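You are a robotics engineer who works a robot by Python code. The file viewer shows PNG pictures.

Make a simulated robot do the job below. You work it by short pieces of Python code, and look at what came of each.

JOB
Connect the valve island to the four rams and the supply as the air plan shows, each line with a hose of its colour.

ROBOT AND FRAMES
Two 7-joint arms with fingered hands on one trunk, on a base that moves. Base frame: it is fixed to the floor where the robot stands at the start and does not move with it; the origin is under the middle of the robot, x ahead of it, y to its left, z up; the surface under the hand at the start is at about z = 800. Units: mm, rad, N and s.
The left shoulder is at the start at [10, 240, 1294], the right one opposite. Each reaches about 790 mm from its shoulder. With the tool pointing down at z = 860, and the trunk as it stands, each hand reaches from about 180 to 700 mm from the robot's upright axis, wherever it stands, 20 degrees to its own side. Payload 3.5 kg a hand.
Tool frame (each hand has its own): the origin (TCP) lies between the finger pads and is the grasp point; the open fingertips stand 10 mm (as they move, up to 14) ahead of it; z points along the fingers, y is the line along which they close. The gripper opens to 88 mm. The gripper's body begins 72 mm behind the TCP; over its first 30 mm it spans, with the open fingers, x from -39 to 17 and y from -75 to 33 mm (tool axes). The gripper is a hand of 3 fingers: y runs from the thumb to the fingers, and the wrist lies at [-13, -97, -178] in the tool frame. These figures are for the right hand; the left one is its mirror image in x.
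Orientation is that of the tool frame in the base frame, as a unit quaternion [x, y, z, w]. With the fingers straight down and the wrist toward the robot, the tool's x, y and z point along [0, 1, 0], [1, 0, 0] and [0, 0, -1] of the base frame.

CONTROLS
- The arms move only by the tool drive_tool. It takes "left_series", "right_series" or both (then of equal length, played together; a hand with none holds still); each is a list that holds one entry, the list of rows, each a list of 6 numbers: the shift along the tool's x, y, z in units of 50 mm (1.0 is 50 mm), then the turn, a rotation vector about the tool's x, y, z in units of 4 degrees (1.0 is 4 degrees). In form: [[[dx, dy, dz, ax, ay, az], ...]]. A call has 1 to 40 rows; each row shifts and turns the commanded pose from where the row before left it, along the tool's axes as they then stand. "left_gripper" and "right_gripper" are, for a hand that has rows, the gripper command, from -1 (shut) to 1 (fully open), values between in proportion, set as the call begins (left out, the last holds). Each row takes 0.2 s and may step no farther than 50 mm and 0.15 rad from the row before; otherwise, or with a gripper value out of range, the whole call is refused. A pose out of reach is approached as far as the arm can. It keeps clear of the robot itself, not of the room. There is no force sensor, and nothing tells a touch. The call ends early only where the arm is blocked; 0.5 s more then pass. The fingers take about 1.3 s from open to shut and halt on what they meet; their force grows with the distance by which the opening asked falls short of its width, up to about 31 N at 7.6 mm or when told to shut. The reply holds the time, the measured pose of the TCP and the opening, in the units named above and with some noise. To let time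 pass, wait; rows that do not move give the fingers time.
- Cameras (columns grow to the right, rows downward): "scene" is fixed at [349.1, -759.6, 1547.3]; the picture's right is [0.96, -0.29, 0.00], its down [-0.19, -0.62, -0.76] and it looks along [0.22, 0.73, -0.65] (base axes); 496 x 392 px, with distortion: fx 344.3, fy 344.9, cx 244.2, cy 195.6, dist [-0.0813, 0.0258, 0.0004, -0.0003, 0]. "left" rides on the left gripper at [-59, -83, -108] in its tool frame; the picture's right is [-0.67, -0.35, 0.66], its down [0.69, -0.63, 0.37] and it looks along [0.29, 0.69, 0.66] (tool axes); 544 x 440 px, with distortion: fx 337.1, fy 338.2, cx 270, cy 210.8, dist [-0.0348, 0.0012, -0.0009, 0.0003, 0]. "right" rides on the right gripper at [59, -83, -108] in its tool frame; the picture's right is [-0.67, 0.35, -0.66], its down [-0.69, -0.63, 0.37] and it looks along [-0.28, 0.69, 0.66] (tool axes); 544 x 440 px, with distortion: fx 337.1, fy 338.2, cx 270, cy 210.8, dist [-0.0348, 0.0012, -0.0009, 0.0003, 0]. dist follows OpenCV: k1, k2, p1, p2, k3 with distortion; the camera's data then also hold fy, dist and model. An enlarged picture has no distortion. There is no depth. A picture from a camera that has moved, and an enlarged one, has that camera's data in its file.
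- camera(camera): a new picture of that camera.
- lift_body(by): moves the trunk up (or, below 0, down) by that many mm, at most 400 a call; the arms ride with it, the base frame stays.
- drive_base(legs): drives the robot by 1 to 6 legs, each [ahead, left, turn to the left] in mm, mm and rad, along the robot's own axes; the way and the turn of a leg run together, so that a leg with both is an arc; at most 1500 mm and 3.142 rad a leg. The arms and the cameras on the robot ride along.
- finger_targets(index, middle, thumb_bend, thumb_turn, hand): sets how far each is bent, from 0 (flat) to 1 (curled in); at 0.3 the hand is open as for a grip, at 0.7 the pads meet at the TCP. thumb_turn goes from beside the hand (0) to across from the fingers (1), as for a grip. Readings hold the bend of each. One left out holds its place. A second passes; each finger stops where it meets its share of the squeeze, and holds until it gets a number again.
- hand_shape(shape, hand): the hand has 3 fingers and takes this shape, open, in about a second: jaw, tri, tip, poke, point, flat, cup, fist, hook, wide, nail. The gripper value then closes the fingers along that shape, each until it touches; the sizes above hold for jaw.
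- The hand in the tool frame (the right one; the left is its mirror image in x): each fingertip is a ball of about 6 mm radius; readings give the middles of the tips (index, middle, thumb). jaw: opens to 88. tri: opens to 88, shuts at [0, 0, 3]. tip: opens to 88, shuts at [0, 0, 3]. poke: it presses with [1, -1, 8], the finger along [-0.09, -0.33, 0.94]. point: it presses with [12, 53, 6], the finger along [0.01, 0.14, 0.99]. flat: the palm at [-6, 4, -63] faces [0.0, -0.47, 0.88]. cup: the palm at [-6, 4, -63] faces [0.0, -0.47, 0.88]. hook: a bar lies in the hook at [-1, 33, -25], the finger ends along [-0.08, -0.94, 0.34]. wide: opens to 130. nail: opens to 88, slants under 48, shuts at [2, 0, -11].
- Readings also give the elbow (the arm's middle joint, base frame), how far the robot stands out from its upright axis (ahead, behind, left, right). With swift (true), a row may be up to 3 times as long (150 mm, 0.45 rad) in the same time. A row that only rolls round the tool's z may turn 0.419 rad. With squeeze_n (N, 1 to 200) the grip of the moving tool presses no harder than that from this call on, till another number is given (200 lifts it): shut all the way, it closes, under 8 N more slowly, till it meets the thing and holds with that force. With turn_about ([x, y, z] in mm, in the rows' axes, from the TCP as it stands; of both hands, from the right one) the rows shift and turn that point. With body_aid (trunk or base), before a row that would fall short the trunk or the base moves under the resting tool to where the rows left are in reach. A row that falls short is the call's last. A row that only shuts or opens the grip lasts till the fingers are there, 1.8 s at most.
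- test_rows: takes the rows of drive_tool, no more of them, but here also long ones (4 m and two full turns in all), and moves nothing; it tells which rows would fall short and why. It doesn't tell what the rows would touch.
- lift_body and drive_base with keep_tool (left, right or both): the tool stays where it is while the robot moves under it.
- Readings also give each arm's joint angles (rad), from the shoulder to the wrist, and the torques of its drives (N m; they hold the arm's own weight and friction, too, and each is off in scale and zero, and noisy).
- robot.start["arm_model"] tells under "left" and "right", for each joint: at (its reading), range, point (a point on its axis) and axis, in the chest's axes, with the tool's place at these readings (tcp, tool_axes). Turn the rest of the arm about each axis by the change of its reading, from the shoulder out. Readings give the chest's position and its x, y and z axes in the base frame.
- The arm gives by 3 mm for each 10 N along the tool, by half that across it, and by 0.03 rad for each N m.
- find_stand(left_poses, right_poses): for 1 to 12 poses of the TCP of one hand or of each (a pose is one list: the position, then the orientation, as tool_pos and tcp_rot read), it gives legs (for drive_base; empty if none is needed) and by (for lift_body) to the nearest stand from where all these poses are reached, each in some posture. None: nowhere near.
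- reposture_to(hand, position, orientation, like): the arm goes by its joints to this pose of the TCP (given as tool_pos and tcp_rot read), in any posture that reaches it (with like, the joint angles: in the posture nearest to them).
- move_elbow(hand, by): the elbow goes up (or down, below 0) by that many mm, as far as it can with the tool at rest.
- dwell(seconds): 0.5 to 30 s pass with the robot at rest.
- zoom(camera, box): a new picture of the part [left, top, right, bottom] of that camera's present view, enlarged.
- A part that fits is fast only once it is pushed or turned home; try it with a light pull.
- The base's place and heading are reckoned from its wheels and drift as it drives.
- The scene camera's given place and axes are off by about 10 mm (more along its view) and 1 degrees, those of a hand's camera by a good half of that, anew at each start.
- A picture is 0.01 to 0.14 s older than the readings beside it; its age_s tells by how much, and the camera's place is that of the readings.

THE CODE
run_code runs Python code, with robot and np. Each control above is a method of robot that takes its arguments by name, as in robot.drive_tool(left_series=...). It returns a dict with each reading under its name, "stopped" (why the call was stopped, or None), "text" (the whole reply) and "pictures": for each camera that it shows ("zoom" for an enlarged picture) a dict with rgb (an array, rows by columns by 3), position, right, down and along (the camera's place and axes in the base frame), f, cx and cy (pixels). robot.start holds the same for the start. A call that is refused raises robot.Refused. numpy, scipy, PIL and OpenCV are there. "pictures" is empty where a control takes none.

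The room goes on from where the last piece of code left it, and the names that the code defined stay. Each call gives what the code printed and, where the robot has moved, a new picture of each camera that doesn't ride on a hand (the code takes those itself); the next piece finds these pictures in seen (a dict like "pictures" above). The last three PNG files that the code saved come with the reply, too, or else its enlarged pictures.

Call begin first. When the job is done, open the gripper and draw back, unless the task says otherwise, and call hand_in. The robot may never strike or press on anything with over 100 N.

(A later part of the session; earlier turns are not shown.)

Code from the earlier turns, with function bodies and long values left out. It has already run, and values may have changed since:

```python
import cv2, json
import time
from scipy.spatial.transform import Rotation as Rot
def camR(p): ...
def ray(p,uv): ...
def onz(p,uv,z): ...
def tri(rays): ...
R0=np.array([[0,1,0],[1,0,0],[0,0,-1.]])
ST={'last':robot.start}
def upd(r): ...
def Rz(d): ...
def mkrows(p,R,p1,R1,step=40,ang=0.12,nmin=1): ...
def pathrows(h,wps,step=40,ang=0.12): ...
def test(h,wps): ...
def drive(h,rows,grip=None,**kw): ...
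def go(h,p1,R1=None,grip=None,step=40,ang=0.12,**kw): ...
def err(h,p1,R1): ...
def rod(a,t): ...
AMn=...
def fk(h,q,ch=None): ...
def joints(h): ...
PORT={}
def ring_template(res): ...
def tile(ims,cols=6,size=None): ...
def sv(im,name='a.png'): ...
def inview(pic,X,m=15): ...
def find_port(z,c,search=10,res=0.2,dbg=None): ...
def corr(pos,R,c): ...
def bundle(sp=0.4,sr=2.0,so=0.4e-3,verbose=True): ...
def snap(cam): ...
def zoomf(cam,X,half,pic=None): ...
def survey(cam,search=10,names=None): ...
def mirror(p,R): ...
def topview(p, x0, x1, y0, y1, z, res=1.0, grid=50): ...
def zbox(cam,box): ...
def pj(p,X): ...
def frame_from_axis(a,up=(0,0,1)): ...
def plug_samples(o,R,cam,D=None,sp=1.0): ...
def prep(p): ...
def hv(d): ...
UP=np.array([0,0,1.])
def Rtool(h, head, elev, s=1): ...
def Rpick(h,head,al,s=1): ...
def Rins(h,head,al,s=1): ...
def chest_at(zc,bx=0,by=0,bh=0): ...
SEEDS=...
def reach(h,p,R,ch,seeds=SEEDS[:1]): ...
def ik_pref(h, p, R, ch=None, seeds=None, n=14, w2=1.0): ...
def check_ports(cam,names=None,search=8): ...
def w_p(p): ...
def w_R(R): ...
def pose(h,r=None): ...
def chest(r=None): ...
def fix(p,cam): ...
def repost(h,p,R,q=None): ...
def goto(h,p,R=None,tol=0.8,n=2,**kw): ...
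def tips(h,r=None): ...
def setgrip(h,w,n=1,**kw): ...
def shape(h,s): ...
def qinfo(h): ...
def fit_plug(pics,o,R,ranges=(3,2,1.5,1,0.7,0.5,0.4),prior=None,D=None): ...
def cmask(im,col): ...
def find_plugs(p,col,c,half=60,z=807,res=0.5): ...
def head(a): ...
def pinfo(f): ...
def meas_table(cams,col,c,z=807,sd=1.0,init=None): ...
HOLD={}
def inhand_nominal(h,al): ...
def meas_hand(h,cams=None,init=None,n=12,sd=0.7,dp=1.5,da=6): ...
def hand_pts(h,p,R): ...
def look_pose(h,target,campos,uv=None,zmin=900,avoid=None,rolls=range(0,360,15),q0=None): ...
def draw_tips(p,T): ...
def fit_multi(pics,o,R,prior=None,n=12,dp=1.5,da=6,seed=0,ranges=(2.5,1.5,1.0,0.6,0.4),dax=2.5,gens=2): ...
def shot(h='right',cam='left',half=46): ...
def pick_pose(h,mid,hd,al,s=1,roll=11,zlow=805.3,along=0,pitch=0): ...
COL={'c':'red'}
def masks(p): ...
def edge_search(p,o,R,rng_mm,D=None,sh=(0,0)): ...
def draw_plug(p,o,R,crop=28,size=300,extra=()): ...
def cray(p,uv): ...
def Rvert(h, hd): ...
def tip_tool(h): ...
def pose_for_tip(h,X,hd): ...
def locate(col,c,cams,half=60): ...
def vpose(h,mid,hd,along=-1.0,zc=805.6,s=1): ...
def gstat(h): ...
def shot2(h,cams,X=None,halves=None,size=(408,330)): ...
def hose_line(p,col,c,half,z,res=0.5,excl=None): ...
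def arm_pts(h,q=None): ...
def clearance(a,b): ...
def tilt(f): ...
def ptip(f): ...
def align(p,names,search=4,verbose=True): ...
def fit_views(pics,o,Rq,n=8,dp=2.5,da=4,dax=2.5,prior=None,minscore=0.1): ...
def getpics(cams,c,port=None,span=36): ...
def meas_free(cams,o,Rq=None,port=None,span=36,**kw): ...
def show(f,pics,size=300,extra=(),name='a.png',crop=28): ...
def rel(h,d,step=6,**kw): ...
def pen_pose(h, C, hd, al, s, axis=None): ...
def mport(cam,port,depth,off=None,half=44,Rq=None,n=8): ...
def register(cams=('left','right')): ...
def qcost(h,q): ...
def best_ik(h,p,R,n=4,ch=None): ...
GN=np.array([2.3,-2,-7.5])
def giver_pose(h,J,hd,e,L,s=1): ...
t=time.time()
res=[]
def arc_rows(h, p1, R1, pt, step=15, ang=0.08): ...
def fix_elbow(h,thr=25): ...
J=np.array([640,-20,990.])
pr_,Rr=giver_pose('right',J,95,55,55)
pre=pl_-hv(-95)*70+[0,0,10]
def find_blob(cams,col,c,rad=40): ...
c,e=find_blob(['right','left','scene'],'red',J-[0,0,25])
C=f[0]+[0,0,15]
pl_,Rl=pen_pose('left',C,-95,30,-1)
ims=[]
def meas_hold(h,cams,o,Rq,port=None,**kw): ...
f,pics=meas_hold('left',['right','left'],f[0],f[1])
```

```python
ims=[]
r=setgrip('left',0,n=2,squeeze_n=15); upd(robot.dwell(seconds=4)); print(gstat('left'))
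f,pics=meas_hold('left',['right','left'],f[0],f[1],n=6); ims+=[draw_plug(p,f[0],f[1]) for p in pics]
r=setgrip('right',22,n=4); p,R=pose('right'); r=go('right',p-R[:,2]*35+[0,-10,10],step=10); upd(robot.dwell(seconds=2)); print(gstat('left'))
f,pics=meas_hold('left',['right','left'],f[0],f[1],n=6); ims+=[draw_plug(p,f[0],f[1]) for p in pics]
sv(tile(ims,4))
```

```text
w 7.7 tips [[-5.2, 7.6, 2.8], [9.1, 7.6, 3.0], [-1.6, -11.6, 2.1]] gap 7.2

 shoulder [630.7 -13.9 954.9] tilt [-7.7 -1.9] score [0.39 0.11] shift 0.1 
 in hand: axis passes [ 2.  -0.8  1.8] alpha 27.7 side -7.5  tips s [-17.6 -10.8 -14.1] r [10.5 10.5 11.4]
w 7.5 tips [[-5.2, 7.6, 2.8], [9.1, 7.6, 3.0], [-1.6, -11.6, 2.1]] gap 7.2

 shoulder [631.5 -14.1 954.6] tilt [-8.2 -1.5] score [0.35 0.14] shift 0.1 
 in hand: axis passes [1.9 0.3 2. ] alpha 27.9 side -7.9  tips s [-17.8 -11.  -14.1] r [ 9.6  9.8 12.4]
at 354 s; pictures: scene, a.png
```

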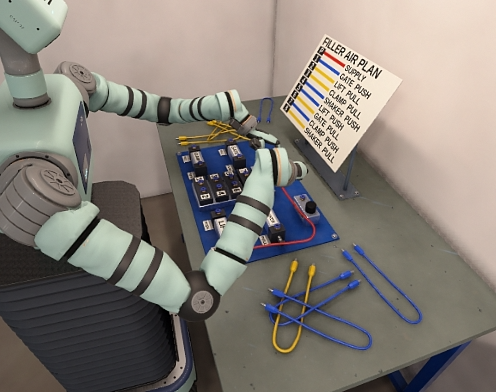

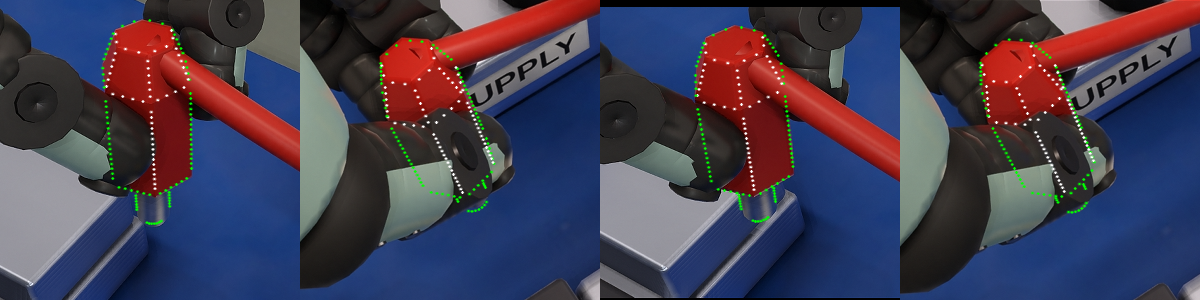

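```python
def Rvert(h,hd):
    a=HOLD[h][1][:,2]; R=Rins(h,hd,abs(np.degrees(np.arctan2(a[0],a[2]))),1 if a[0]*(1 if h=='right' else -1)>0 else -1)
    return Rot.align_vectors([-UP],[R@a])[0].as_matrix()@R
def held_world(h): p,R=pose(h); return p+R@HOLD[h][0],R@HOLD[h][1]
port='supply'
pi_,Ri=pose_for_tip('left',PORT[port]+[0,0,-13],-85); b=best_ik('left',pi_,Ri); print(b)
print('low pts',(hand_pts('left',pi_,Ri)[0]).round(0).tolist())
tg=PORT[port]+[0,0,12]
L=look_pose('right',tg,tg+[-130,-220,120],avoid=arm_pts('left',b[1]),zmin=900)
for l in L[:3]: print(l[0],l[1],l[2],l[3][:,2],l[4],l[5],clearance(arm_pts('right',l[4]),arm_pts('left',b[1])))
l=L[0]; p,R=pose('right'); wp=[(p+[0,-40,50],R),(l[2],l[3])]; print(test('right',wp))
r=drive('right',pathrows('right',wp,step=25)); print(qinfo('right'))
ph,_=pose_for_tip('left',PORT[port]+[0,0,25],-85)
r=drive('left',pathrows('left',[(ph+[0,0,45],Ri)],step=12,ang=0.06)); r=goto('left',ph,Ri,step=10); print(qinfo('left'),gstat('left'))
f,pics=meas_hold('left',['right','left','scene'],*held_world('left'),port=port,n=6); show(f,pics,extra=[PORT[port]])
```

```text
(np.float64(0.2474588375915006), array([ 0.919,  0.29 , -0.642,  1.212,  0.638, -0.978,  1.309]), array([384.188, 225.802, 997.288]))
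low pts [[738.0, -34.0, 872.0], [764.0, -23.0, 892.0], [705.0, -28.0, 883.0], [769.0, -8.0, 919.0], [685.0, -16.0, 908.0], [745.0, 8.0, 940.0], [693.0, 13.0, 945.0], [655.0, 33.0, 974.0], [612.0, 52.0, 1011.0], [638.0, -42.0, 985.0]]
0.14064958588561285 270 [ 725.527 -176.316  919.716] [ 0.23   0.368 -0.901] [ 0.842  0.524 -0.314  1.16   1.784 -1.124 -0.611] [ 370.878 -387.449 1008.56 ] 113.66572742885717
0.14138833041218843 255 [ 729.402 -170.367  934.82 ] [ 0.375  0.294 -0.879] [ 0.854  0.552 -0.36   1.227  1.764 -1.083 -0.798] [ 372.361 -393.179 1014.061] 97.30697617729805
0.1508016717942306 240 [ 729.444 -162.395  949.482] [ 0.52   0.241 -0.82 ] [ 0.862  0.594 -0.425  1.31   1.743 -1.022 -0.98 ] [ 372.22  -402.394 1020.312] 79.45191735055333
every row is in reach
right fingertips at the last pose, as now bent (base frame): [[728.0, -165.0, 937.0], [720.0, -196.0, 955.0], [712.0, -193.0, 922.0]]
right q [ 0.83  0.46 -0.19  1.15  1.72 -1.23 -0.6 ] margin 0.86 elbow [364.2, -367.7, 1000.5]
left q [ 0.99  0.36 -0.7   1.31  0.72 -1.09  1.42] margin 0.76 elbow [394.3, 243.2, 1019.0] w 7.8 tips [[-4.7, 7.6, 3.0], [9.1, 7.6, 3.0], [-0.9, -10.1, 1.9]] gap 5.7
 align right [ 0.2 -0.5 -0.7]; align left [-1.3 -0.8 -0.8]; align scene [-0.1  0.  -0. ];
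 shoulder [737.4 -32.7 894.7] tilt [ 1.1 -3.8] score [0.27 0.15 0.26] shift 0.1 tip-port [-0.  -2.1 24.1]
 in hand: axis passes [1.1 0.2 2.5] alpha 23.8 side -7.2  tips s [-17.4 -11.9 -14.7] r [ 9.  10.6 10.5]
at 362 s; pictures: scene, a.png
```

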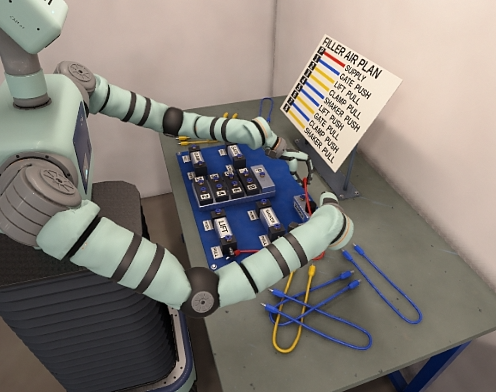

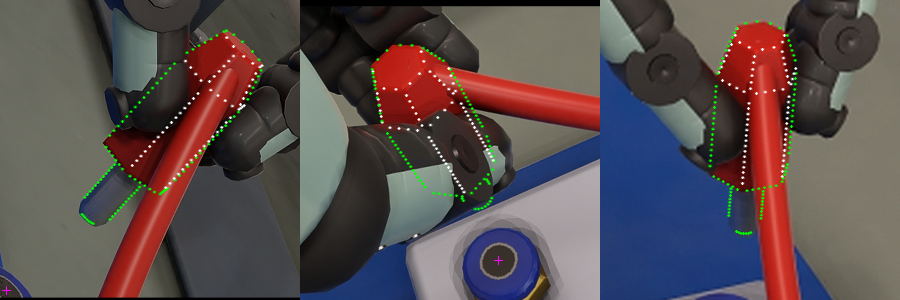

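```python
import inspect
def fit_plug(pics,o,R,ranges=(3,2,1.5,1,0.7,0.5,0.4),prior=None,D=None):
    o=np.array(o,float);R=R.copy(); cen=np.array([0,0,-8.]); N=len(pics); sh=np.zeros((N,2))
    for rg in ranges:
        for rep in range(2):
            A=np.zeros((6+2*N,6+2*N));bb=np.zeros(6+2*N)
            for ip,p in enumerate(pics):
                P,uv,n,off,q,sc,K=edge_search(p,o,R,rg,D,sh[ip]); X=o+P@R.T; c=o+R@cen; J=np.zeros((len(P),6+2*N))
                for k in range(3):
                    e=np.eye(3)[k]; J[:,k]=((pj(p,X+0.1*e)-uv)*n).sum(1)/0.1; J[:,3+k]=((pj(p,X+1e-3*np.cross(e,X-c))-uv)*n).sum(1)/1e-3
                J[:,6+2*ip:8+2*ip]=n
                sig=max(rg*0.4*sc,0.7); w=q/(1+(off/sig)**2)**2/sig**2
                A+=J.T@(J*w[:,None]);bb+=J.T@(w*off)
                k=15/(p.get('sd',0.9)*sc)**2*min(1,(0.5/rg)**2)
                for m in (0,1): A[6+2*ip+m,6+2*ip+m]+=k; bb[6+2*ip+m]-=k*sh[ip,m]
            for nvec,val,sd in prior or []:
                m=o+R@np.array([0,0,-11.]); Jp=np.r_[nvec,np.cross(m-c,nvec),np.zeros(2*N)]; k=15/sd**2*min(1,(0.5/rg)**2); A+=k*np.outer(Jp,Jp); bb+=k*Jp*(val-m@nvec)
            d=np.linalg.solve(A+np.diag([0.3]*3+[60]*3+[0]*2*N)/rg**2,bb)
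            dR=Rot.from_rotvec(d[3:6]).as_matrix(); o=c+d[:3]+dR@(o-c); R=dR@R; sh+=d[6:].reshape(N,2)
    S=[]
    for ip,p in enumerate(pics):
        P,uv,n,off,q,sc,K=edge_search(p,o,R,0.6,D,sh[ip]); S.append((q*np.exp(-0.5*(off/max(0.2*sc,0.6))**2)).sum()/len(q)); sh[ip]/=sc
    return o,R,np.array(S),sh
ALN={}
def getpics(cams,c,port=None,span=36):
    pics=[]
    for cam in cams:
        pic=snap(cam); dist=np.linalg.norm(c-pic['position']); z=zoomf(cam,c,min(260,max(20 if cam=='scene' else 40,span*337/dist)),pic); z['sd']=0.9
        if port is not None:
            pos0=z['position'].copy(); d=align(z,[port],verbose=False)
            if d is None and inview(pic,PORT[port]) and not inview(z,PORT[port],40):
                z2=zoomf(cam,PORT[port],46 if cam!='scene' else 30,pic); d=align(z2,[port],verbose=False)
                if d is not None: z['position']=z['position']+d
            if d is not None: ALN[cam]=(port,pos0,z['position'].copy(),camR(z)); z['sd']=0.3; print(cam,'aligned',d.round(1),end='; ')
            elif cam in ALN and ALN[cam][0]==port and np.linalg.norm(ALN[cam][1]-pos0)<2.5 and ALN.get('moving')!=cam:
                z['position']=ALN[cam][2].copy(); z['right'],z['down'],z['along']=ALN[cam][3].T; z['sd']=0.4
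            z.pop('_R',None)
        pics.append(z)
    return pics
def track(h,cams,port,o=None,Rq=None,n=6,dax=2.0):
    ALN['moving']=h
    if o is None: o,Rq=held_world(h)
    pics=getpics(cams,o-4*Rq[:,2],port); f=fit_multi(pics,o,Rq,n=n,dp=1.0,da=3,dax=dax,gens=2,ranges=(2,1.2,0.7,0.4))
    p,R=pose(h); HOLD[h]=(R.T@(f[0]-p),R.T@f[1]); T=(tips(h)-f[0])@f[1]; a=HOLD[h][1][:,2]
    print('tip-port %s tilt %s score %s | alpha %.0f side %.0f tips s %s z %.1f'%((ptip(f)-PORT[port]).round(1),tilt(f),f[2].round(2),np.degrees(np.arctan2(a[0],a[2])),np.degrees(np.arcsin(a[1])),T[:,2].round(1),p[2]))
    return f,pics
def correct(h,f,target,step=4,rot=True):
    # turn the plug upright about its tip and shift the tip to target, as a relative move
    p,R=pose(h); dR=Rot.align_vectors([-UP],[f[1][:,2]])[0].as_matrix() if rot else np.eye(3); tp=ptip(f)
    return drive(h,mkrows(p,R,np.array(target)+dR@(p-tp),dR@R,step,0.04))
cams=['right','left','scene']; ims=[]
f,pics=track('left',cams,port)
correct('left',f,PORT[port]+[0,0,10]); f,pics=track('left',cams,port)
correct('left',f,PORT[port]+[0,0,2.5],step=3); f,pics=track('left',cams,port); ims+=[draw_plug(p,f[0],f[1],extra=[PORT[port]]) for p in pics]
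sv(tile(ims,3))
```

```text
right aligned [ 0.2 -0.5 -0.7]; left aligned [-1.4 -0.8 -0.8]; scene aligned [-0.  -0.1 -0.1]; tip-port [-0.  -2.2 24.1] tilt [ 1.2 -3.9] score [0.31 0.15 0.23] | alpha 24 side -7 tips s [-17.4 -11.9 -14.6] z 911.9
right aligned [ 0.1 -0.5 -0.7]; scene aligned [-0.1  0.1  0.1]; tip-port [-0.5 -0.2 10.2] tilt [ 0. -0.] score [0.24 0.1  0.2 ] | alpha 24 side -7 tips s [-17.4 -11.9 -14.6] z 898.1
right aligned [ 0.1 -0.5 -0.7]; tip-port [ 0.5 -0.2  2.4] tilt [-0.8 -2.3] score [0.23 0.06 0.13] | alpha 21 side -8 tips s [-17.5 -12.5 -14.6] z 890.5
at 365 s; pictures: scene, a.png
```

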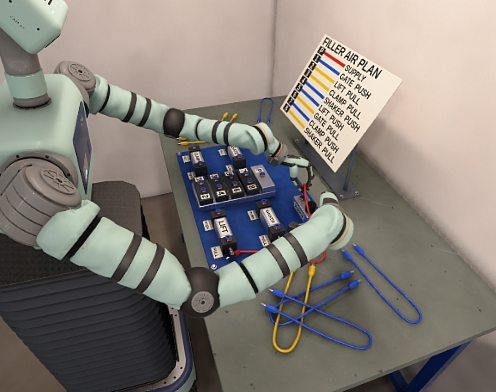

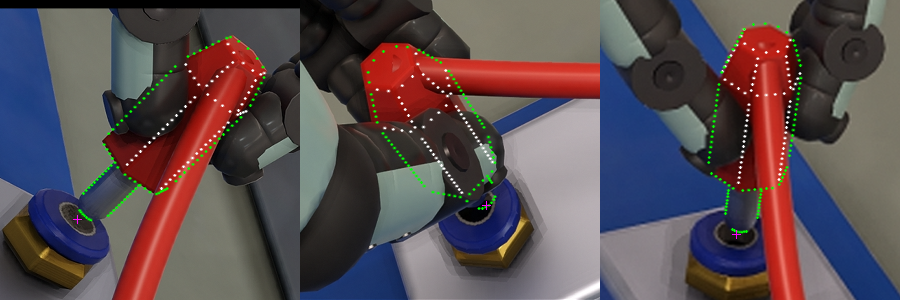

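```python
ims=[]
for k,dz in enumerate((5,4,4,4)):
    r=rel('left',[0,0,-dz],step=1.5); print(r['left_joint torques'],gstat('left'))
    o,Rq=held_world('left'); f,pics=track('left',cams,port,o+[0,0,dz*0.3],Rq,dax=3); ims+=[draw_plug(p,f[0],f[1],size=260) for p in (pics[0],pics[2])]
sv(tile(ims,4))
```

```text
[14.0, 2.31, 2.76, 2.89, 0.2, -0.12, -0.05] w 7.3 tips [[-3.7, 7.0, 3.3], [10.1, 7.7, 3.0], [-0.9, -10.1, 1.9]] gap 5.4
tip-port [-0.2 -1.5 -0.6] tilt [ 0.5 -3.5] score [0.23 0.15 0.13] | alpha 20 side -7 tips s [-16.8 -12.5 -15. ] z 887.8
[9.97, 1.48, 0.86, 1.34, 0.54, -0.67, -0.15] w 6.5 tips [[-3.7, 7.0, 3.3], [9.3, 7.0, 4.5], [-1.8, -9.7, 1.7]] gap 4.7
tip-port [ 0.5 -1.4 -1. ] tilt [ 0.5 -4.4] score [0.23 0.09 0.19] | alpha 19 side -8 tips s [-15.7 -10.4 -14.4] z 886.4
[6.96, 0.14, -1.21, 0.02, 0.91, -1.09, -0.18] w 6.8 tips [[-3.7, 7.0, 3.3], [9.3, 7.0, 4.5], [-1.8, -9.7, 1.7]] gap 4.7
tip-port [ 0.8 -1.5 -1.3] tilt [ 1.3 -6.1] score [0.21 0.07 0.18] | alpha 17 side -7 tips s [-14.9  -9.9 -13.9] z 885.6
[5.36, 0.3, -1.69, -0.48, 0.92, -1.15, -0.22] w 6.1 tips [[-3.7, 7.0, 3.3], [9.0, 8.2, 4.6], [-2.1, -8.8, 2.2]] gap 4.4
tip-port [ 1.6 -0.8 -1.9] tilt [ 1.7 -9.2] score [0.18 0.13 0.16] | alpha 14 side -7 tips s [-13.7  -9.5 -12.6] z 884.0
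at 368 s; pictures: scene, a.png
```

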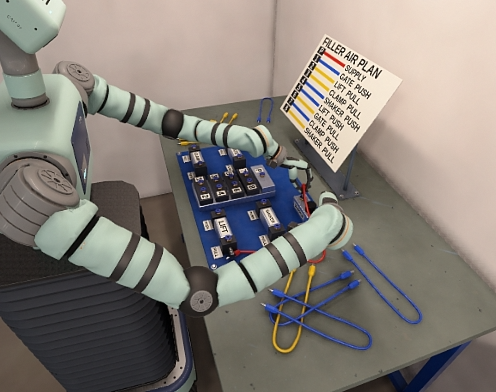

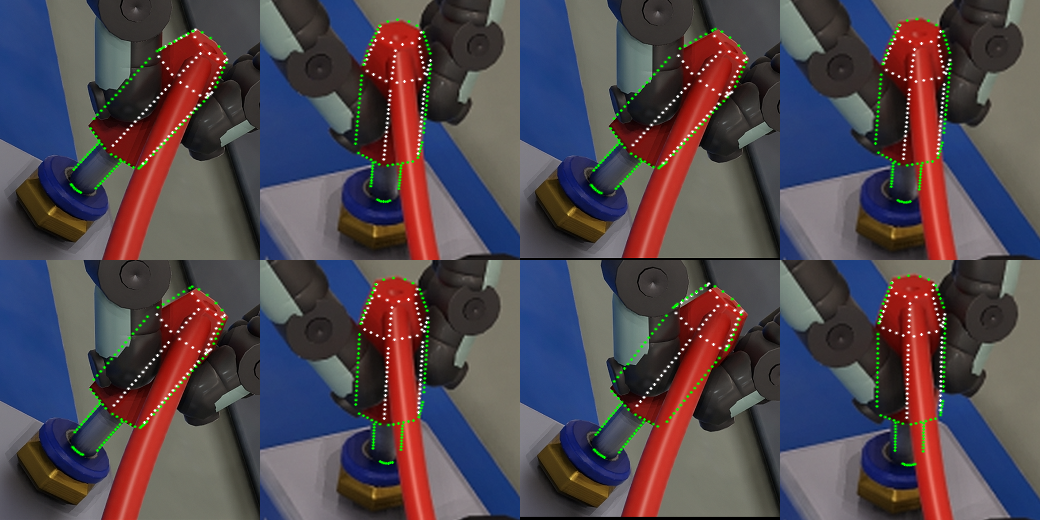

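```python
def tau(h): return np.array(ST['last'][h+'_joint torques'])
def force(h,tau0,X=None):
    p,R,pts,axs=fk(h,joints(h)); X=p if X is None else X; Jt=np.cross(axs,(X-pts))/1000; w=np.array([1,1,1.5,1.5,5,5,5.])
    return -np.linalg.lstsq(Jt*w[:,None],(tau(h)-tau0)*w,rcond=None)[0]
tload=tau('left')
r=rel('left',[0,0,19],step=2); print(r['left_joint torques'],gstat('left'),'force was',force('left',tload)*-1)
f,pics=track('left',cams,port); ims=[draw_plug(p,f[0],f[1],extra=[PORT[port]]) for p in pics]
sv(tile(ims,3))
```

```text
[15.51, 2.81, 3.88, 3.71, -0.07, 0.24, 0.0] w 6.7 tips [[-5.3, 5.1, 2.1], [8.8, 9.0, 3.1], [-0.5, -10.3, 1.9]] gap 5.4 force was [ 0.47   3.072 17.903]
right aligned [-0.7  0.4  0. ]; tip-port [ 2.1 -3.6  8.6] tilt [  1.4 -11.1] score [0.24 0.16 0.21] | alpha 12 side -7 tips s [-15.1 -11.6 -12.6] z 894.7
at 371 s; pictures: scene, a.png
```

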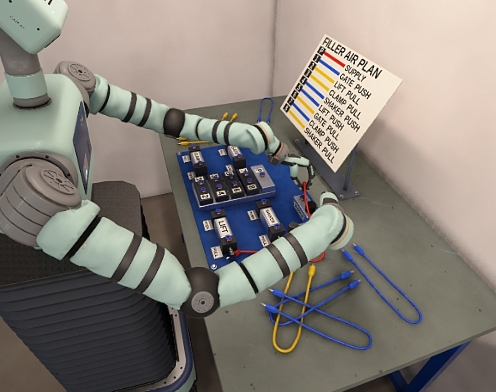

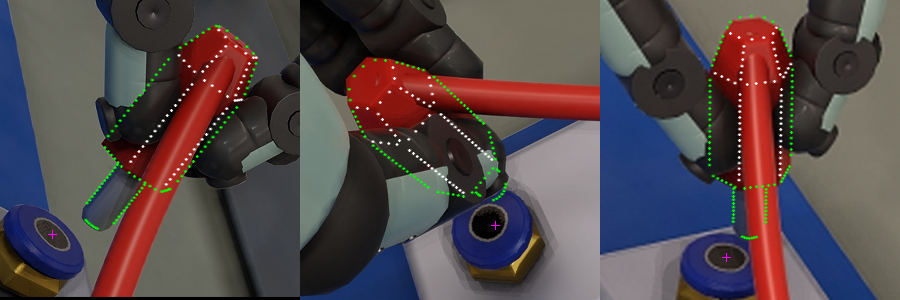

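```python
correct('left',f,PORT[port]+[0,0,9]); print(qinfo('left'))
def view_pose(h,tg,offs,avoid,zmin=900,uv=None):
    out=[]
    for off in offs:
        for l in look_pose(h,tg,tg+np.array(off,float),avoid=avoid,zmin=zmin,uv=uv,rolls=range(0,360,20))[:4]:
            c=clearance(arm_pts(h,l[4]),avoid); out.append((l[0]+max(0,60-c)/30,off,c)+l[1:])
    out.sort(key=lambda a:a[0]); return out
L=view_pose('right',tg,[(-240,-70,100),(-250,-30,110),(-230,-110,100)],arm_pts('left'),zmin=895)
for l in L[:6]: print(l[0],l[1],l[2],l[4],l[5][:,2],l[6],l[7])
```

```text
left q [ 1.07  0.28 -0.75  1.19  0.71 -1.29  1.4 ] margin 0.68 elbow [407.4, 211.2, 1031.1]
at 372 s; pictures: scene
```

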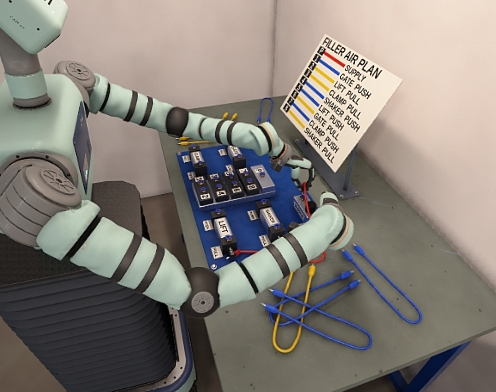

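```python
offs=[(-r*np.cos(np.radians(a)),-r*np.sin(np.radians(a)),r*np.tan(np.radians(e))) for r in (280,340) for a in (10,22,35) for e in (16,24)]
t=time.time(); L=view_pose('right',tg,offs,arm_pts('left'),zmin=890,uv=(110,170))
for l in L[:8]: print(round(l[0],2),np.round(l[1]),round(l[2]),l[4].round(),l[5][:,2].round(2),l[6].round(2),l[7].round())
print(time.time()-t)
```

```text
0.26 [-229. -161.  125.] 74 [ 650. -184.  930.] [ 0.42  0.31 -0.85] [ 0.44  0.55 -0.31  1.89  0.76 -0.91  0.52] [ 267. -420.  941.]
0.34 [-279. -195.  151.] 122 [ 588. -218.  933.] [ 0.33  0.48 -0.82] [ 0.23  0.58 -0.17  2.11  0.88 -1.02  0.81] [ 206. -440.  930.]
0.34 [-279. -195.  151.] 106 [ 601. -219.  956.] [ 0.42  0.31 -0.85] [ 0.3   0.67 -0.22  2.12  0.86 -1.    0.58] [ 228. -457.  948.]
0.34 [-279. -195.  151.] 88 [ 609. -211.  980.] [ 0.54  0.16 -0.82] [ 0.35  0.59 -0.18  2.14  0.89 -1.08  0.22] [ 243. -438.  941.]
0.37 [-315. -127.   97.] 79 [527. -44. 962.] [0.95 0.16 0.28] [ 0.86  0.63 -1.37  2.22 -0.02 -1.45 -0.75] [ 359. -404. 1003.]
0.37 [-279. -195.  151.] 69 [ 611. -197. 1002.] [ 0.67  0.04 -0.74] [ 0.41  0.6  -0.22  2.18  0.88 -1.11 -0.05] [ 259. -436.  947.]
0.41 [-229. -161.  125.] 96 [ 638. -184.  907.] [ 0.33  0.48 -0.82] [ 0.36  0.47 -0.25  1.88  0.78 -0.94  0.75] [ 246. -403.  923.]
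0.42 [-315. -127.   97.] 66 [539. -56. 982.] [ 0.98 -0.    0.18] [ 0.77  0.63 -1.21  2.25 -0.01 -1.39 -0.57] [ 341. -409.  988.]
1.525681495666504
at 372 s; pictures: none, as the robot has not moved
```

```python
l=L[4]; wp=[(L[5][4],L[5][5]),(l[4],l[5])]; print(test('right',wp))
r=drive('right',pathrows('right',wp,step=25)); print(qinfo('right'))
f,pics=track('left',cams,port)
correct('left',f,PORT[port]+[0,0,2],step=2); f,pics=track('left',cams,port); ims=[draw_plug(p,f[0],f[1],extra=[PORT[port]]) for p in pics]
sv(tile(ims,3))
```

```text
every row is in reach
right fingertips at the last pose, as now bent (base frame): [[518.0, -36.0, 941.0], [484.0, -45.0, 953.0], [512.0, -56.0, 969.0]]
right q [ 0.58  0.54 -1.12  2.21 -0.08 -1.28 -1.11] margin 0.30 elbow [292.3, -398.1, 947.1]
right aligned [ 0.2 -0.1  0.4]; tip-port [-2.5 -2.9  9.5] tilt [ 0.1 -3.1] score [0.12 0.05 0.09] | alpha 10 side -7 tips s [-13.3  -8.7 -12.2] z 893.3
tip-port [-2.6 -3.3  2.5] tilt [-2.  -3.8] score [0.15 0.04 0.1 ] | alpha 6 side -9 tips s [-13.   -9.8 -11.7] z 886.2
at 378 s; pictures: scene, a.png
```

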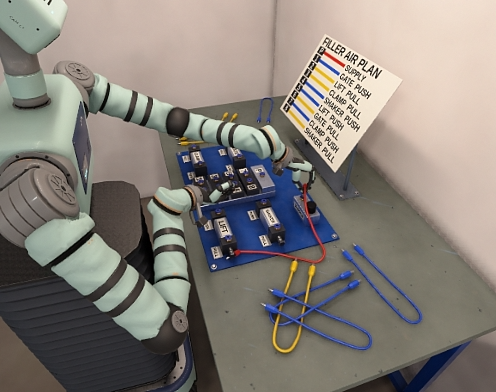

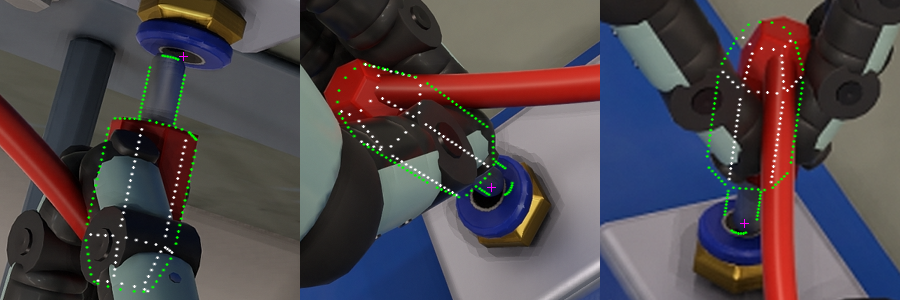

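```python
def masks(p):
    key='_m'+COL['c']
    if key not in p:
        im=cv2.GaussianBlur(p['rgb'],(0,0),0.8); m=cmask(im,COL['c']); f=im.astype(np.float32)
        mx=f.max(2);mn=f.min(2); sat=(mx-mn)/(mx+20)
        metal=np.where((sat<0.3)&(f[...,0]>=f[...,1]-8),1.0,np.where((f[...,2]>=f[...,1])&(sat<0.55)&~(m&(COL['c']!='blue')),0.8,0))
        p[key]=np.dstack([m,metal,mx/255+0.06*(f[...,2]>f[...,0]+6)]).astype(np.float32)
    return p[key]
pics=getpics(cams,f[0]-4*f[1][:,2],port)
f=fit_multi(pics,f[0],f[1],n=20,dp=1.2,da=5,gens=3); print((ptip(f)-PORT[port]).round(1),tilt(f),f[2],f[3])
show(f,pics,size=500,extra=[PORT[port]])
```

```text
[-2.6 -3.4  2.4] [-2.8 -4.9] [0.204 0.047 0.14 ] [[-0.02  -0.017]
 [-0.037  0.036]
 [-0.01  -0.016]]
at 378 s; pictures: a.png
```

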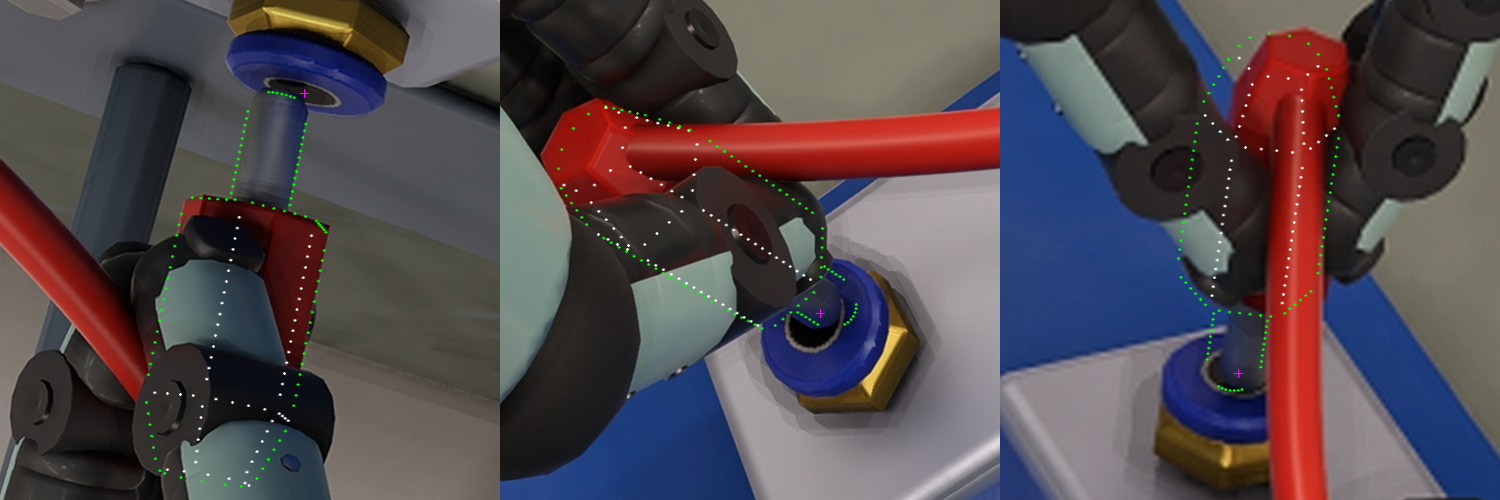

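```python
tp,e1=tri([cray(pics[0],(279,92)),cray(pics[2],(247,388))]); top,e2=tri([cray(pics[1],(83,143)),cray(pics[2],(303,47))])
print(tp-PORT[port],e1,top-PORT[port],e2,np.linalg.norm(tp-top))
a=(tp-top)/np.linalg.norm(tp-top)
g=fit_multi(pics,tp-13.8*a,frame_from_axis(a,f[1][:,1]),n=12,dp=0.5,da=2,dax=1,gens=2,ranges=(1.2,0.8,0.5,0.4)); print((ptip(g)-PORT[port]).round(1),tilt(g),g[2],g[3])
g2=fit_views(pics,f[0],f[1]); print((ptip(g2)-PORT[port]).round(1),tilt(g2),g2[2],g2[3])
show(g,pics,size=400,extra=[PORT[port]]); print(gstat('left'))
```

```text
[-0.474 -3.178  0.936] [np.float64(0.3678299150274261), np.float64(0.367829915027445)] [ 3.247  2.3   44.259] [np.float64(0.5356884481554086), np.float64(0.5356884481552792)] 43.82559787185294
[-0.5 -2.6  1.4] [-5.3 -5.5] [0.23  0.065 0.148] [[-0.061  0.012]
 [-0.146  0.359]
 [ 0.017  0.012]]
[-2.4 -3.4  2.3] [-3.  -5.5] [0.205 0.062 0.129] [[-0.041 -0.004]
 [-0.142  0.166]
 [ 0.     0.009]]
w 5.0 tips [[-6.1, 1.6, 1.0], [10.2, 8.4, 3.7], [-3.9, -7.0, 0.7]] gap 0.0
at 378 s; pictures: a.png
```

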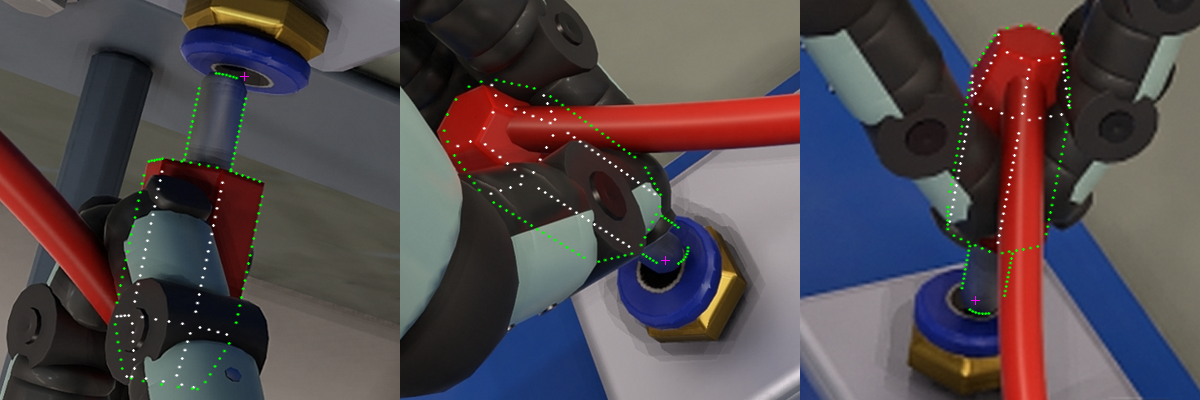

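```python
f=g; ims=[]
correct('left',f,PORT[port]+[0,0,2.5],step=3)
p,R=pose('left'); f,pics=track('left',cams,port,PORT[port]+[0,0,16.3],frame_from_axis((0,0,-1),g[1][:,1]),n=10); ims+=[draw_plug(p,f[0],f[1],extra=[PORT[port]]) for p in pics]
t0=tau('left'); e=PORT[port]-ptip(f); e[2]=0
if np.linalg.norm(e)<3: rel('left',e+[0,0,-1],step=3)
rel('left',[0,0,-5],step=2.5); print(force('left',t0),gstat('left'))
f,pics=track('left',cams,port,PORT[port]+[0,0,12],f[1],n=10); ims+=[draw_plug(p,f[0],f[1],extra=[PORT[port]]) for p in pics]
sv(tile(ims,3))
```

```text
right aligned [0.1 0.1 0.4]; tip-port [1.  1.6 2.2] tilt [ 0.9 -0.1] score [0.23 0.1  0.14] | alpha 4 side -11 tips s [-13.4 -11.  -11.9] z 886.4
[1.032 0.807 1.792] w 5.1 tips [[-6.1, 1.6, 1.0], [10.2, 8.4, 3.7], [-3.9, -7.0, 0.7]] gap 0.0
tip-port [ 1.5  0.4 -3.1] tilt [2.8 1.1] score [0.18 0.09 0.17] | alpha 5 side -9 tips s [-13.3 -10.3 -12. ] z 880.7
at 381 s; pictures: scene, a.png
```

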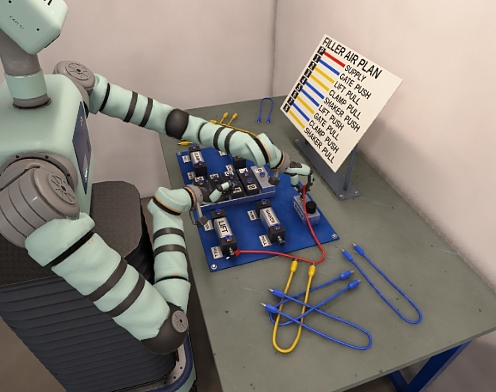

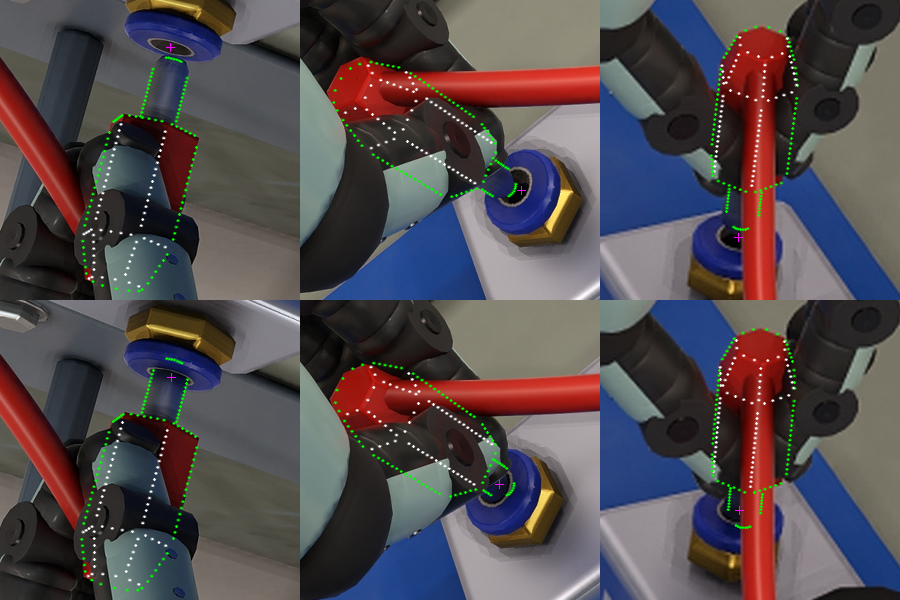

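```python
ims=[]; z0=pose('left')[0]
for k in range(6):
    r=rel('left',[0,0,-3.5],step=1.75); F=force('left',t0); print((pose('left')[0]-z0).round(1),F.round(1),gstat('left'))
    if k in (2,5) or F[2]>28: ims+=[cv2.resize(zoomf(c,PORT[port]+[0,0,12],hh)['rgb'],(371,300)) for c,hh in (('right',40),('scene',16))]
    if F[2]>28: break
sv(tile(ims,4))
```

```text
[-0.2  0.5 -0.8] [0.4 1.  4.5] w 5.1 tips [[-6.1, 1.6, 1.0], [9.5, 9.0, 5.0], [-5.2, -5.5, 1.3]] gap -1.2
[-0.9  1.1 -4.5] [-0.3  1.8  6.3] w 5.2 tips [[-6.1, 1.6, 1.0], [9.5, 9.0, 5.0], [-5.2, -5.5, 1.3]] gap -1.2
[-1.2  0.8 -6. ] [2.2 1.6 9.2] w 5.1 tips [[-6.1, 1.6, 1.0], [10.0, 8.5, 4.6], [-5.2, -5.5, 1.3]] gap -1.4
[ 0.3 -0.2 -9.2] [ 0.   3.2 14.5] w 5.3 tips [[-6.1, 1.6, 1.0], [10.4, 10.4, 3.8], [-5.2, -5.5, 1.3]] gap -0.5
[ -0.1  -1.8 -11.8] [ 1.2  2.7 12.8] w 5.6 tips [[-6.1, 1.6, 1.0], [10.4, 10.4, 3.8], [-4.2, -5.4, -0.3]] gap -0.6
[  0.6  -0.2 -14.1] [-0.7  3.4 16.2] w 5.6 tips [[-6.1, 1.4, 0.8], [10.4, 10.4, 3.8], [-4.2, -5.4, -0.3]] gap -0.7
at 386 s; pictures: scene, a.png
```

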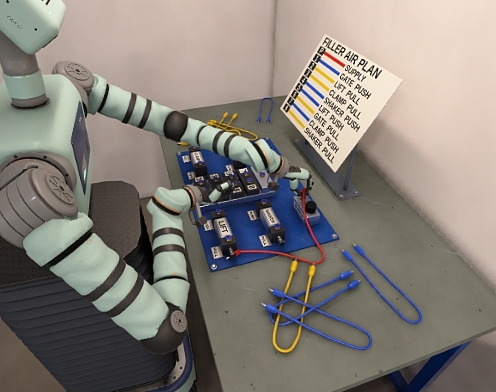

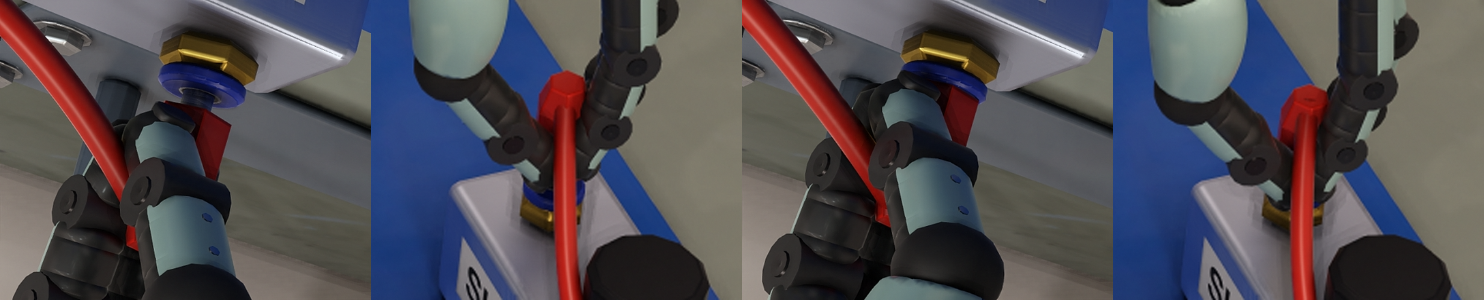

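```python
r=rel('left',[0,0,6],step=2); print(force('left',t0).round(1),pose('left')[0]-z0)
r=setgrip('left',22,n=3); r=rel('left',[-5,15,55],step=10)
f,pics=meas_free(['right','left','scene'],PORT[port]+[0,0,1],port=port); show(f,pics,size=400,extra=[PORT[port]])
```

```text
[1.1 1.7 4.6] [ -0.3  -0.6 -12.8]

 shoulder [737.5 -31.8 856.8] tilt [0.2 0.5] score [0.4  0.4  0.32] shift 1.0 tip-port [ -0.1  -0.2 -13.8]
at 390 s; pictures: scene, a.png
```

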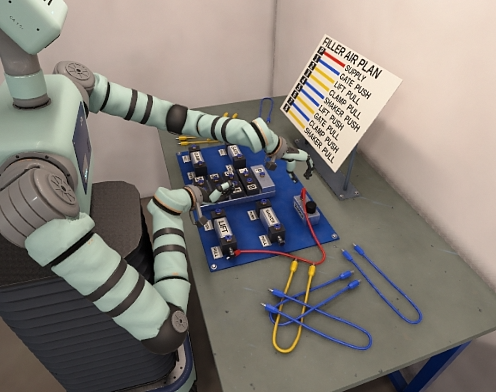

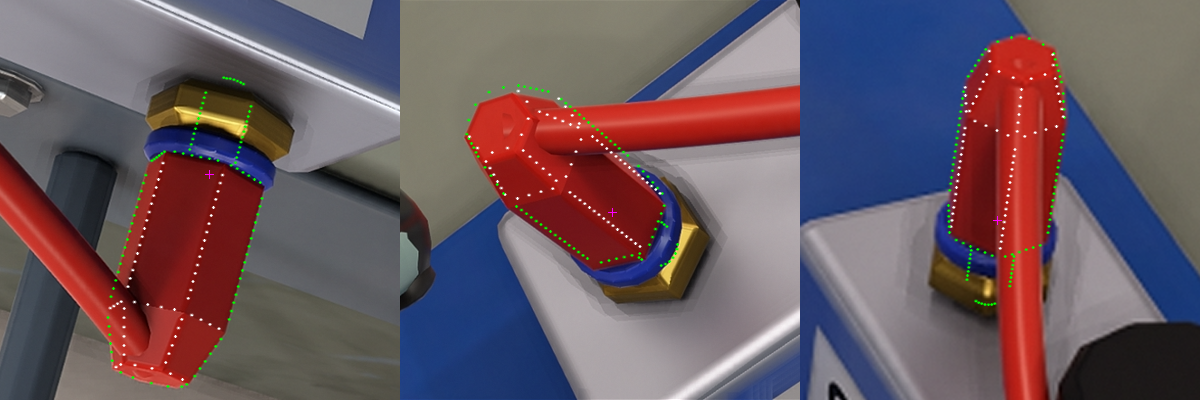

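```python
DONE={'supply':'red'}
r=go('left',(640,150,1040),Rz(-40)@R0); fix_elbow('left')
Rv=Rpick('right',150,90); pv=np.array([560,-230,960.])
print(test('right',[((560,-150,1000),L[5][5]),(pv,Rv)]))
r=drive('right',pathrows('right',[((560,-150,1000),L[5][5]),(pv,Rv)],step=25)); fix_elbow('right'); print(qinfo('right'),qinfo('left'))
zr=snap('right'); zs=zbox('scene',[205,200,335,303])
sv(tile([zr['rgb'],zs['rgb']],2))
```

```text
every row is in reach
right fingertips at the last pose, as now bent (base frame): [[564.0, -215.0, 970.0], [562.0, -237.0, 1000.0], [547.0, -245.0, 971.0]]
right q [ 0.6   0.65 -0.13  1.94  1.79 -1.97  0.3 ] margin 0.58 elbow [305.8, -438.9, 986.5] left q [ 1.03  0.95 -0.52  1.72  1.74 -1.6   0.56] margin 0.79 elbow [364.8, 389.8, 1110.2]
at 397 s; pictures: scene, a.png
```

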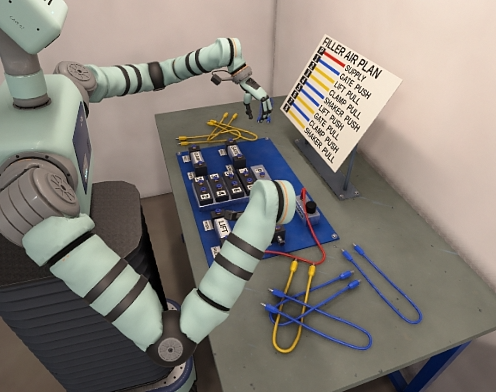

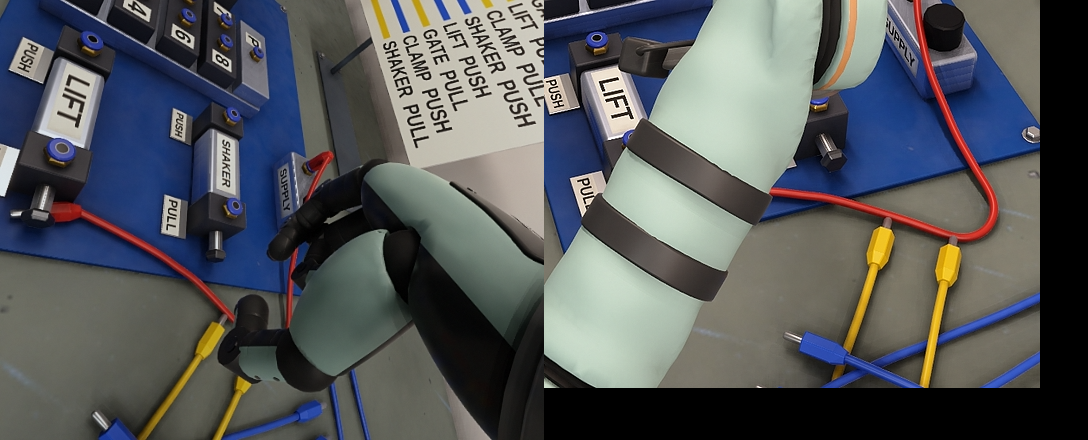

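```python
def hose_plane(p,col,c,d,half=12,width=14):
    # plane through the camera and the hose's centre line near c (direction about d)
    sc=p['f']/((c-p['position'])@p['along']); uv=pj(p,np.array([c-d*half,c+d*half])); t=uv[1]-uv[0]; Lp=np.linalg.norm(t); t/=Lp; n=np.array([-t[1],t[0]])
    m=cmask(cv2.GaussianBlur(p['rgb'],(0,0),0.7),col).astype(np.float32); s=np.arange(-width*sc,width*sc,0.5); pts=[]
    for u in np.linspace(0,Lp,13):
        G=(uv[0]+t*u+n*s[:,None]).astype(np.float32)[None]; v=cv2.remap(m,G[...,0],G[...,1],cv2.INTER_LINEAR)[0]>0.5
        v=cv2.morphologyEx(v.astype(np.uint8)[None],cv2.MORPH_CLOSE,np.ones((1,int(3*sc)|1),np.uint8))[0]
        e=np.diff(np.r_[0,v,0].astype(int)); a=np.where(e==1)[0]; b=np.where(e==-1)[0]
        runs=[((s[i]+s[j-1])/2) for i,j in zip(a,b) if 4*sc<(j-i)*0.5<8*sc]
        if runs: pts.append((u,min(runs,key=abs)))
    if len(pts)<4: return None
    pts=np.array(pts); k=np.polyfit(pts[:,0],pts[:,1],1); ok=np.abs(np.polyval(k,pts[:,0])-pts[:,1])<1.5*sc
    if ok.sum()>=4: k=np.polyfit(pts[ok,0],pts[ok,1],1)
    r0=ray(p,uv[0]+n*np.polyval(k,0))[1]; r1=ray(p,uv[1]+n*np.polyval(k,Lp))[1]; N=np.cross(r0,r1); N/=np.linalg.norm(N)
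    return N,N@p['position'],len(pts)
def hose3d(pics,col,c,d,it=2,zprior=None):
    c=np.array(c,float); d=np.array(d,float)/np.linalg.norm(d)
    for i in range(it):
        pl=[x for x in (hose_plane(p,col,c,d) for p in pics) if x]
        N=np.array([x[0] for x in pl]); b=np.array([x[1] for x in pl]); wz=0.02 if zprior is None else 0.15
        A=np.vstack([N,d,UP*wz]); c=np.linalg.lstsq(A,np.r_[b,d@c,wz*(c[2] if zprior is None else zprior)],rcond=None)[0]
        dn=np.linalg.svd(np.vstack([N,0.15*UP]))[2][-1]; d=dn*np.sign(dn@d)
    print('hose at',c.round(1),'head %.1f pitch %.1f'%(head(d),np.degrees(np.arcsin(d[2]))),'views',[x[2] for x in pl],'sv %.2f'%(np.linalg.svd(N)[1][min(1,len(pl)-1)] if len(pl)>1 else 0))
    return c,d
def zat(cam,c,span=45):
    pic=snap(cam); c=np.array(c,float); return zoomf(cam,c,min(265,max(20 if cam=='scene' else 40,span*337/np.linalg.norm(c-pic['position']))),pic)
def mark(p,pts,size=(408,330)):
    im=p['rgb'].copy()
    for X in pts:
        u,v=pj(p,np.array(X,float))[0]; cv2.drawMarker(im,(int(round(u)),int(round(v))),(0,255,0),cv2.MARKER_CROSS,12,1)
    return cv2.resize(im,size,interpolation=cv2.INTER_AREA)
print(onz(zr,(82,212),811),onz(zr,(160,258),808),onz(zr,(200,287),806))
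c0=onz(zr,(160,258),808); d0=onz(zr,(120,233),808)-onz(zr,(190,280),808)
v1=zat('right',c0,70)
r=go('right',(570,-150,900),Rpick('right',160,90),step=20); v2=zat('right',c0,60); v3=zat('left',c0,70); v4=zat('scene',c0,70)
c,d=hose3d([v1,v2,v3,v4],'red',c0,d0)
sv(tile([mark(p,[c,c+d*20]) for p in (v1,v2,v3,v4)],4))
```

```text
[ 509.333 -148.856  811.   ] [ 577.848 -170.461  808.   ] [ 620.011 -188.792  806.   ]
hose at [ 578.2 -169.7  810.2] head 158.5 pitch 1.0 views [13, 13, 13] sv 0.27
at 399 s; pictures: scene, a.png
```

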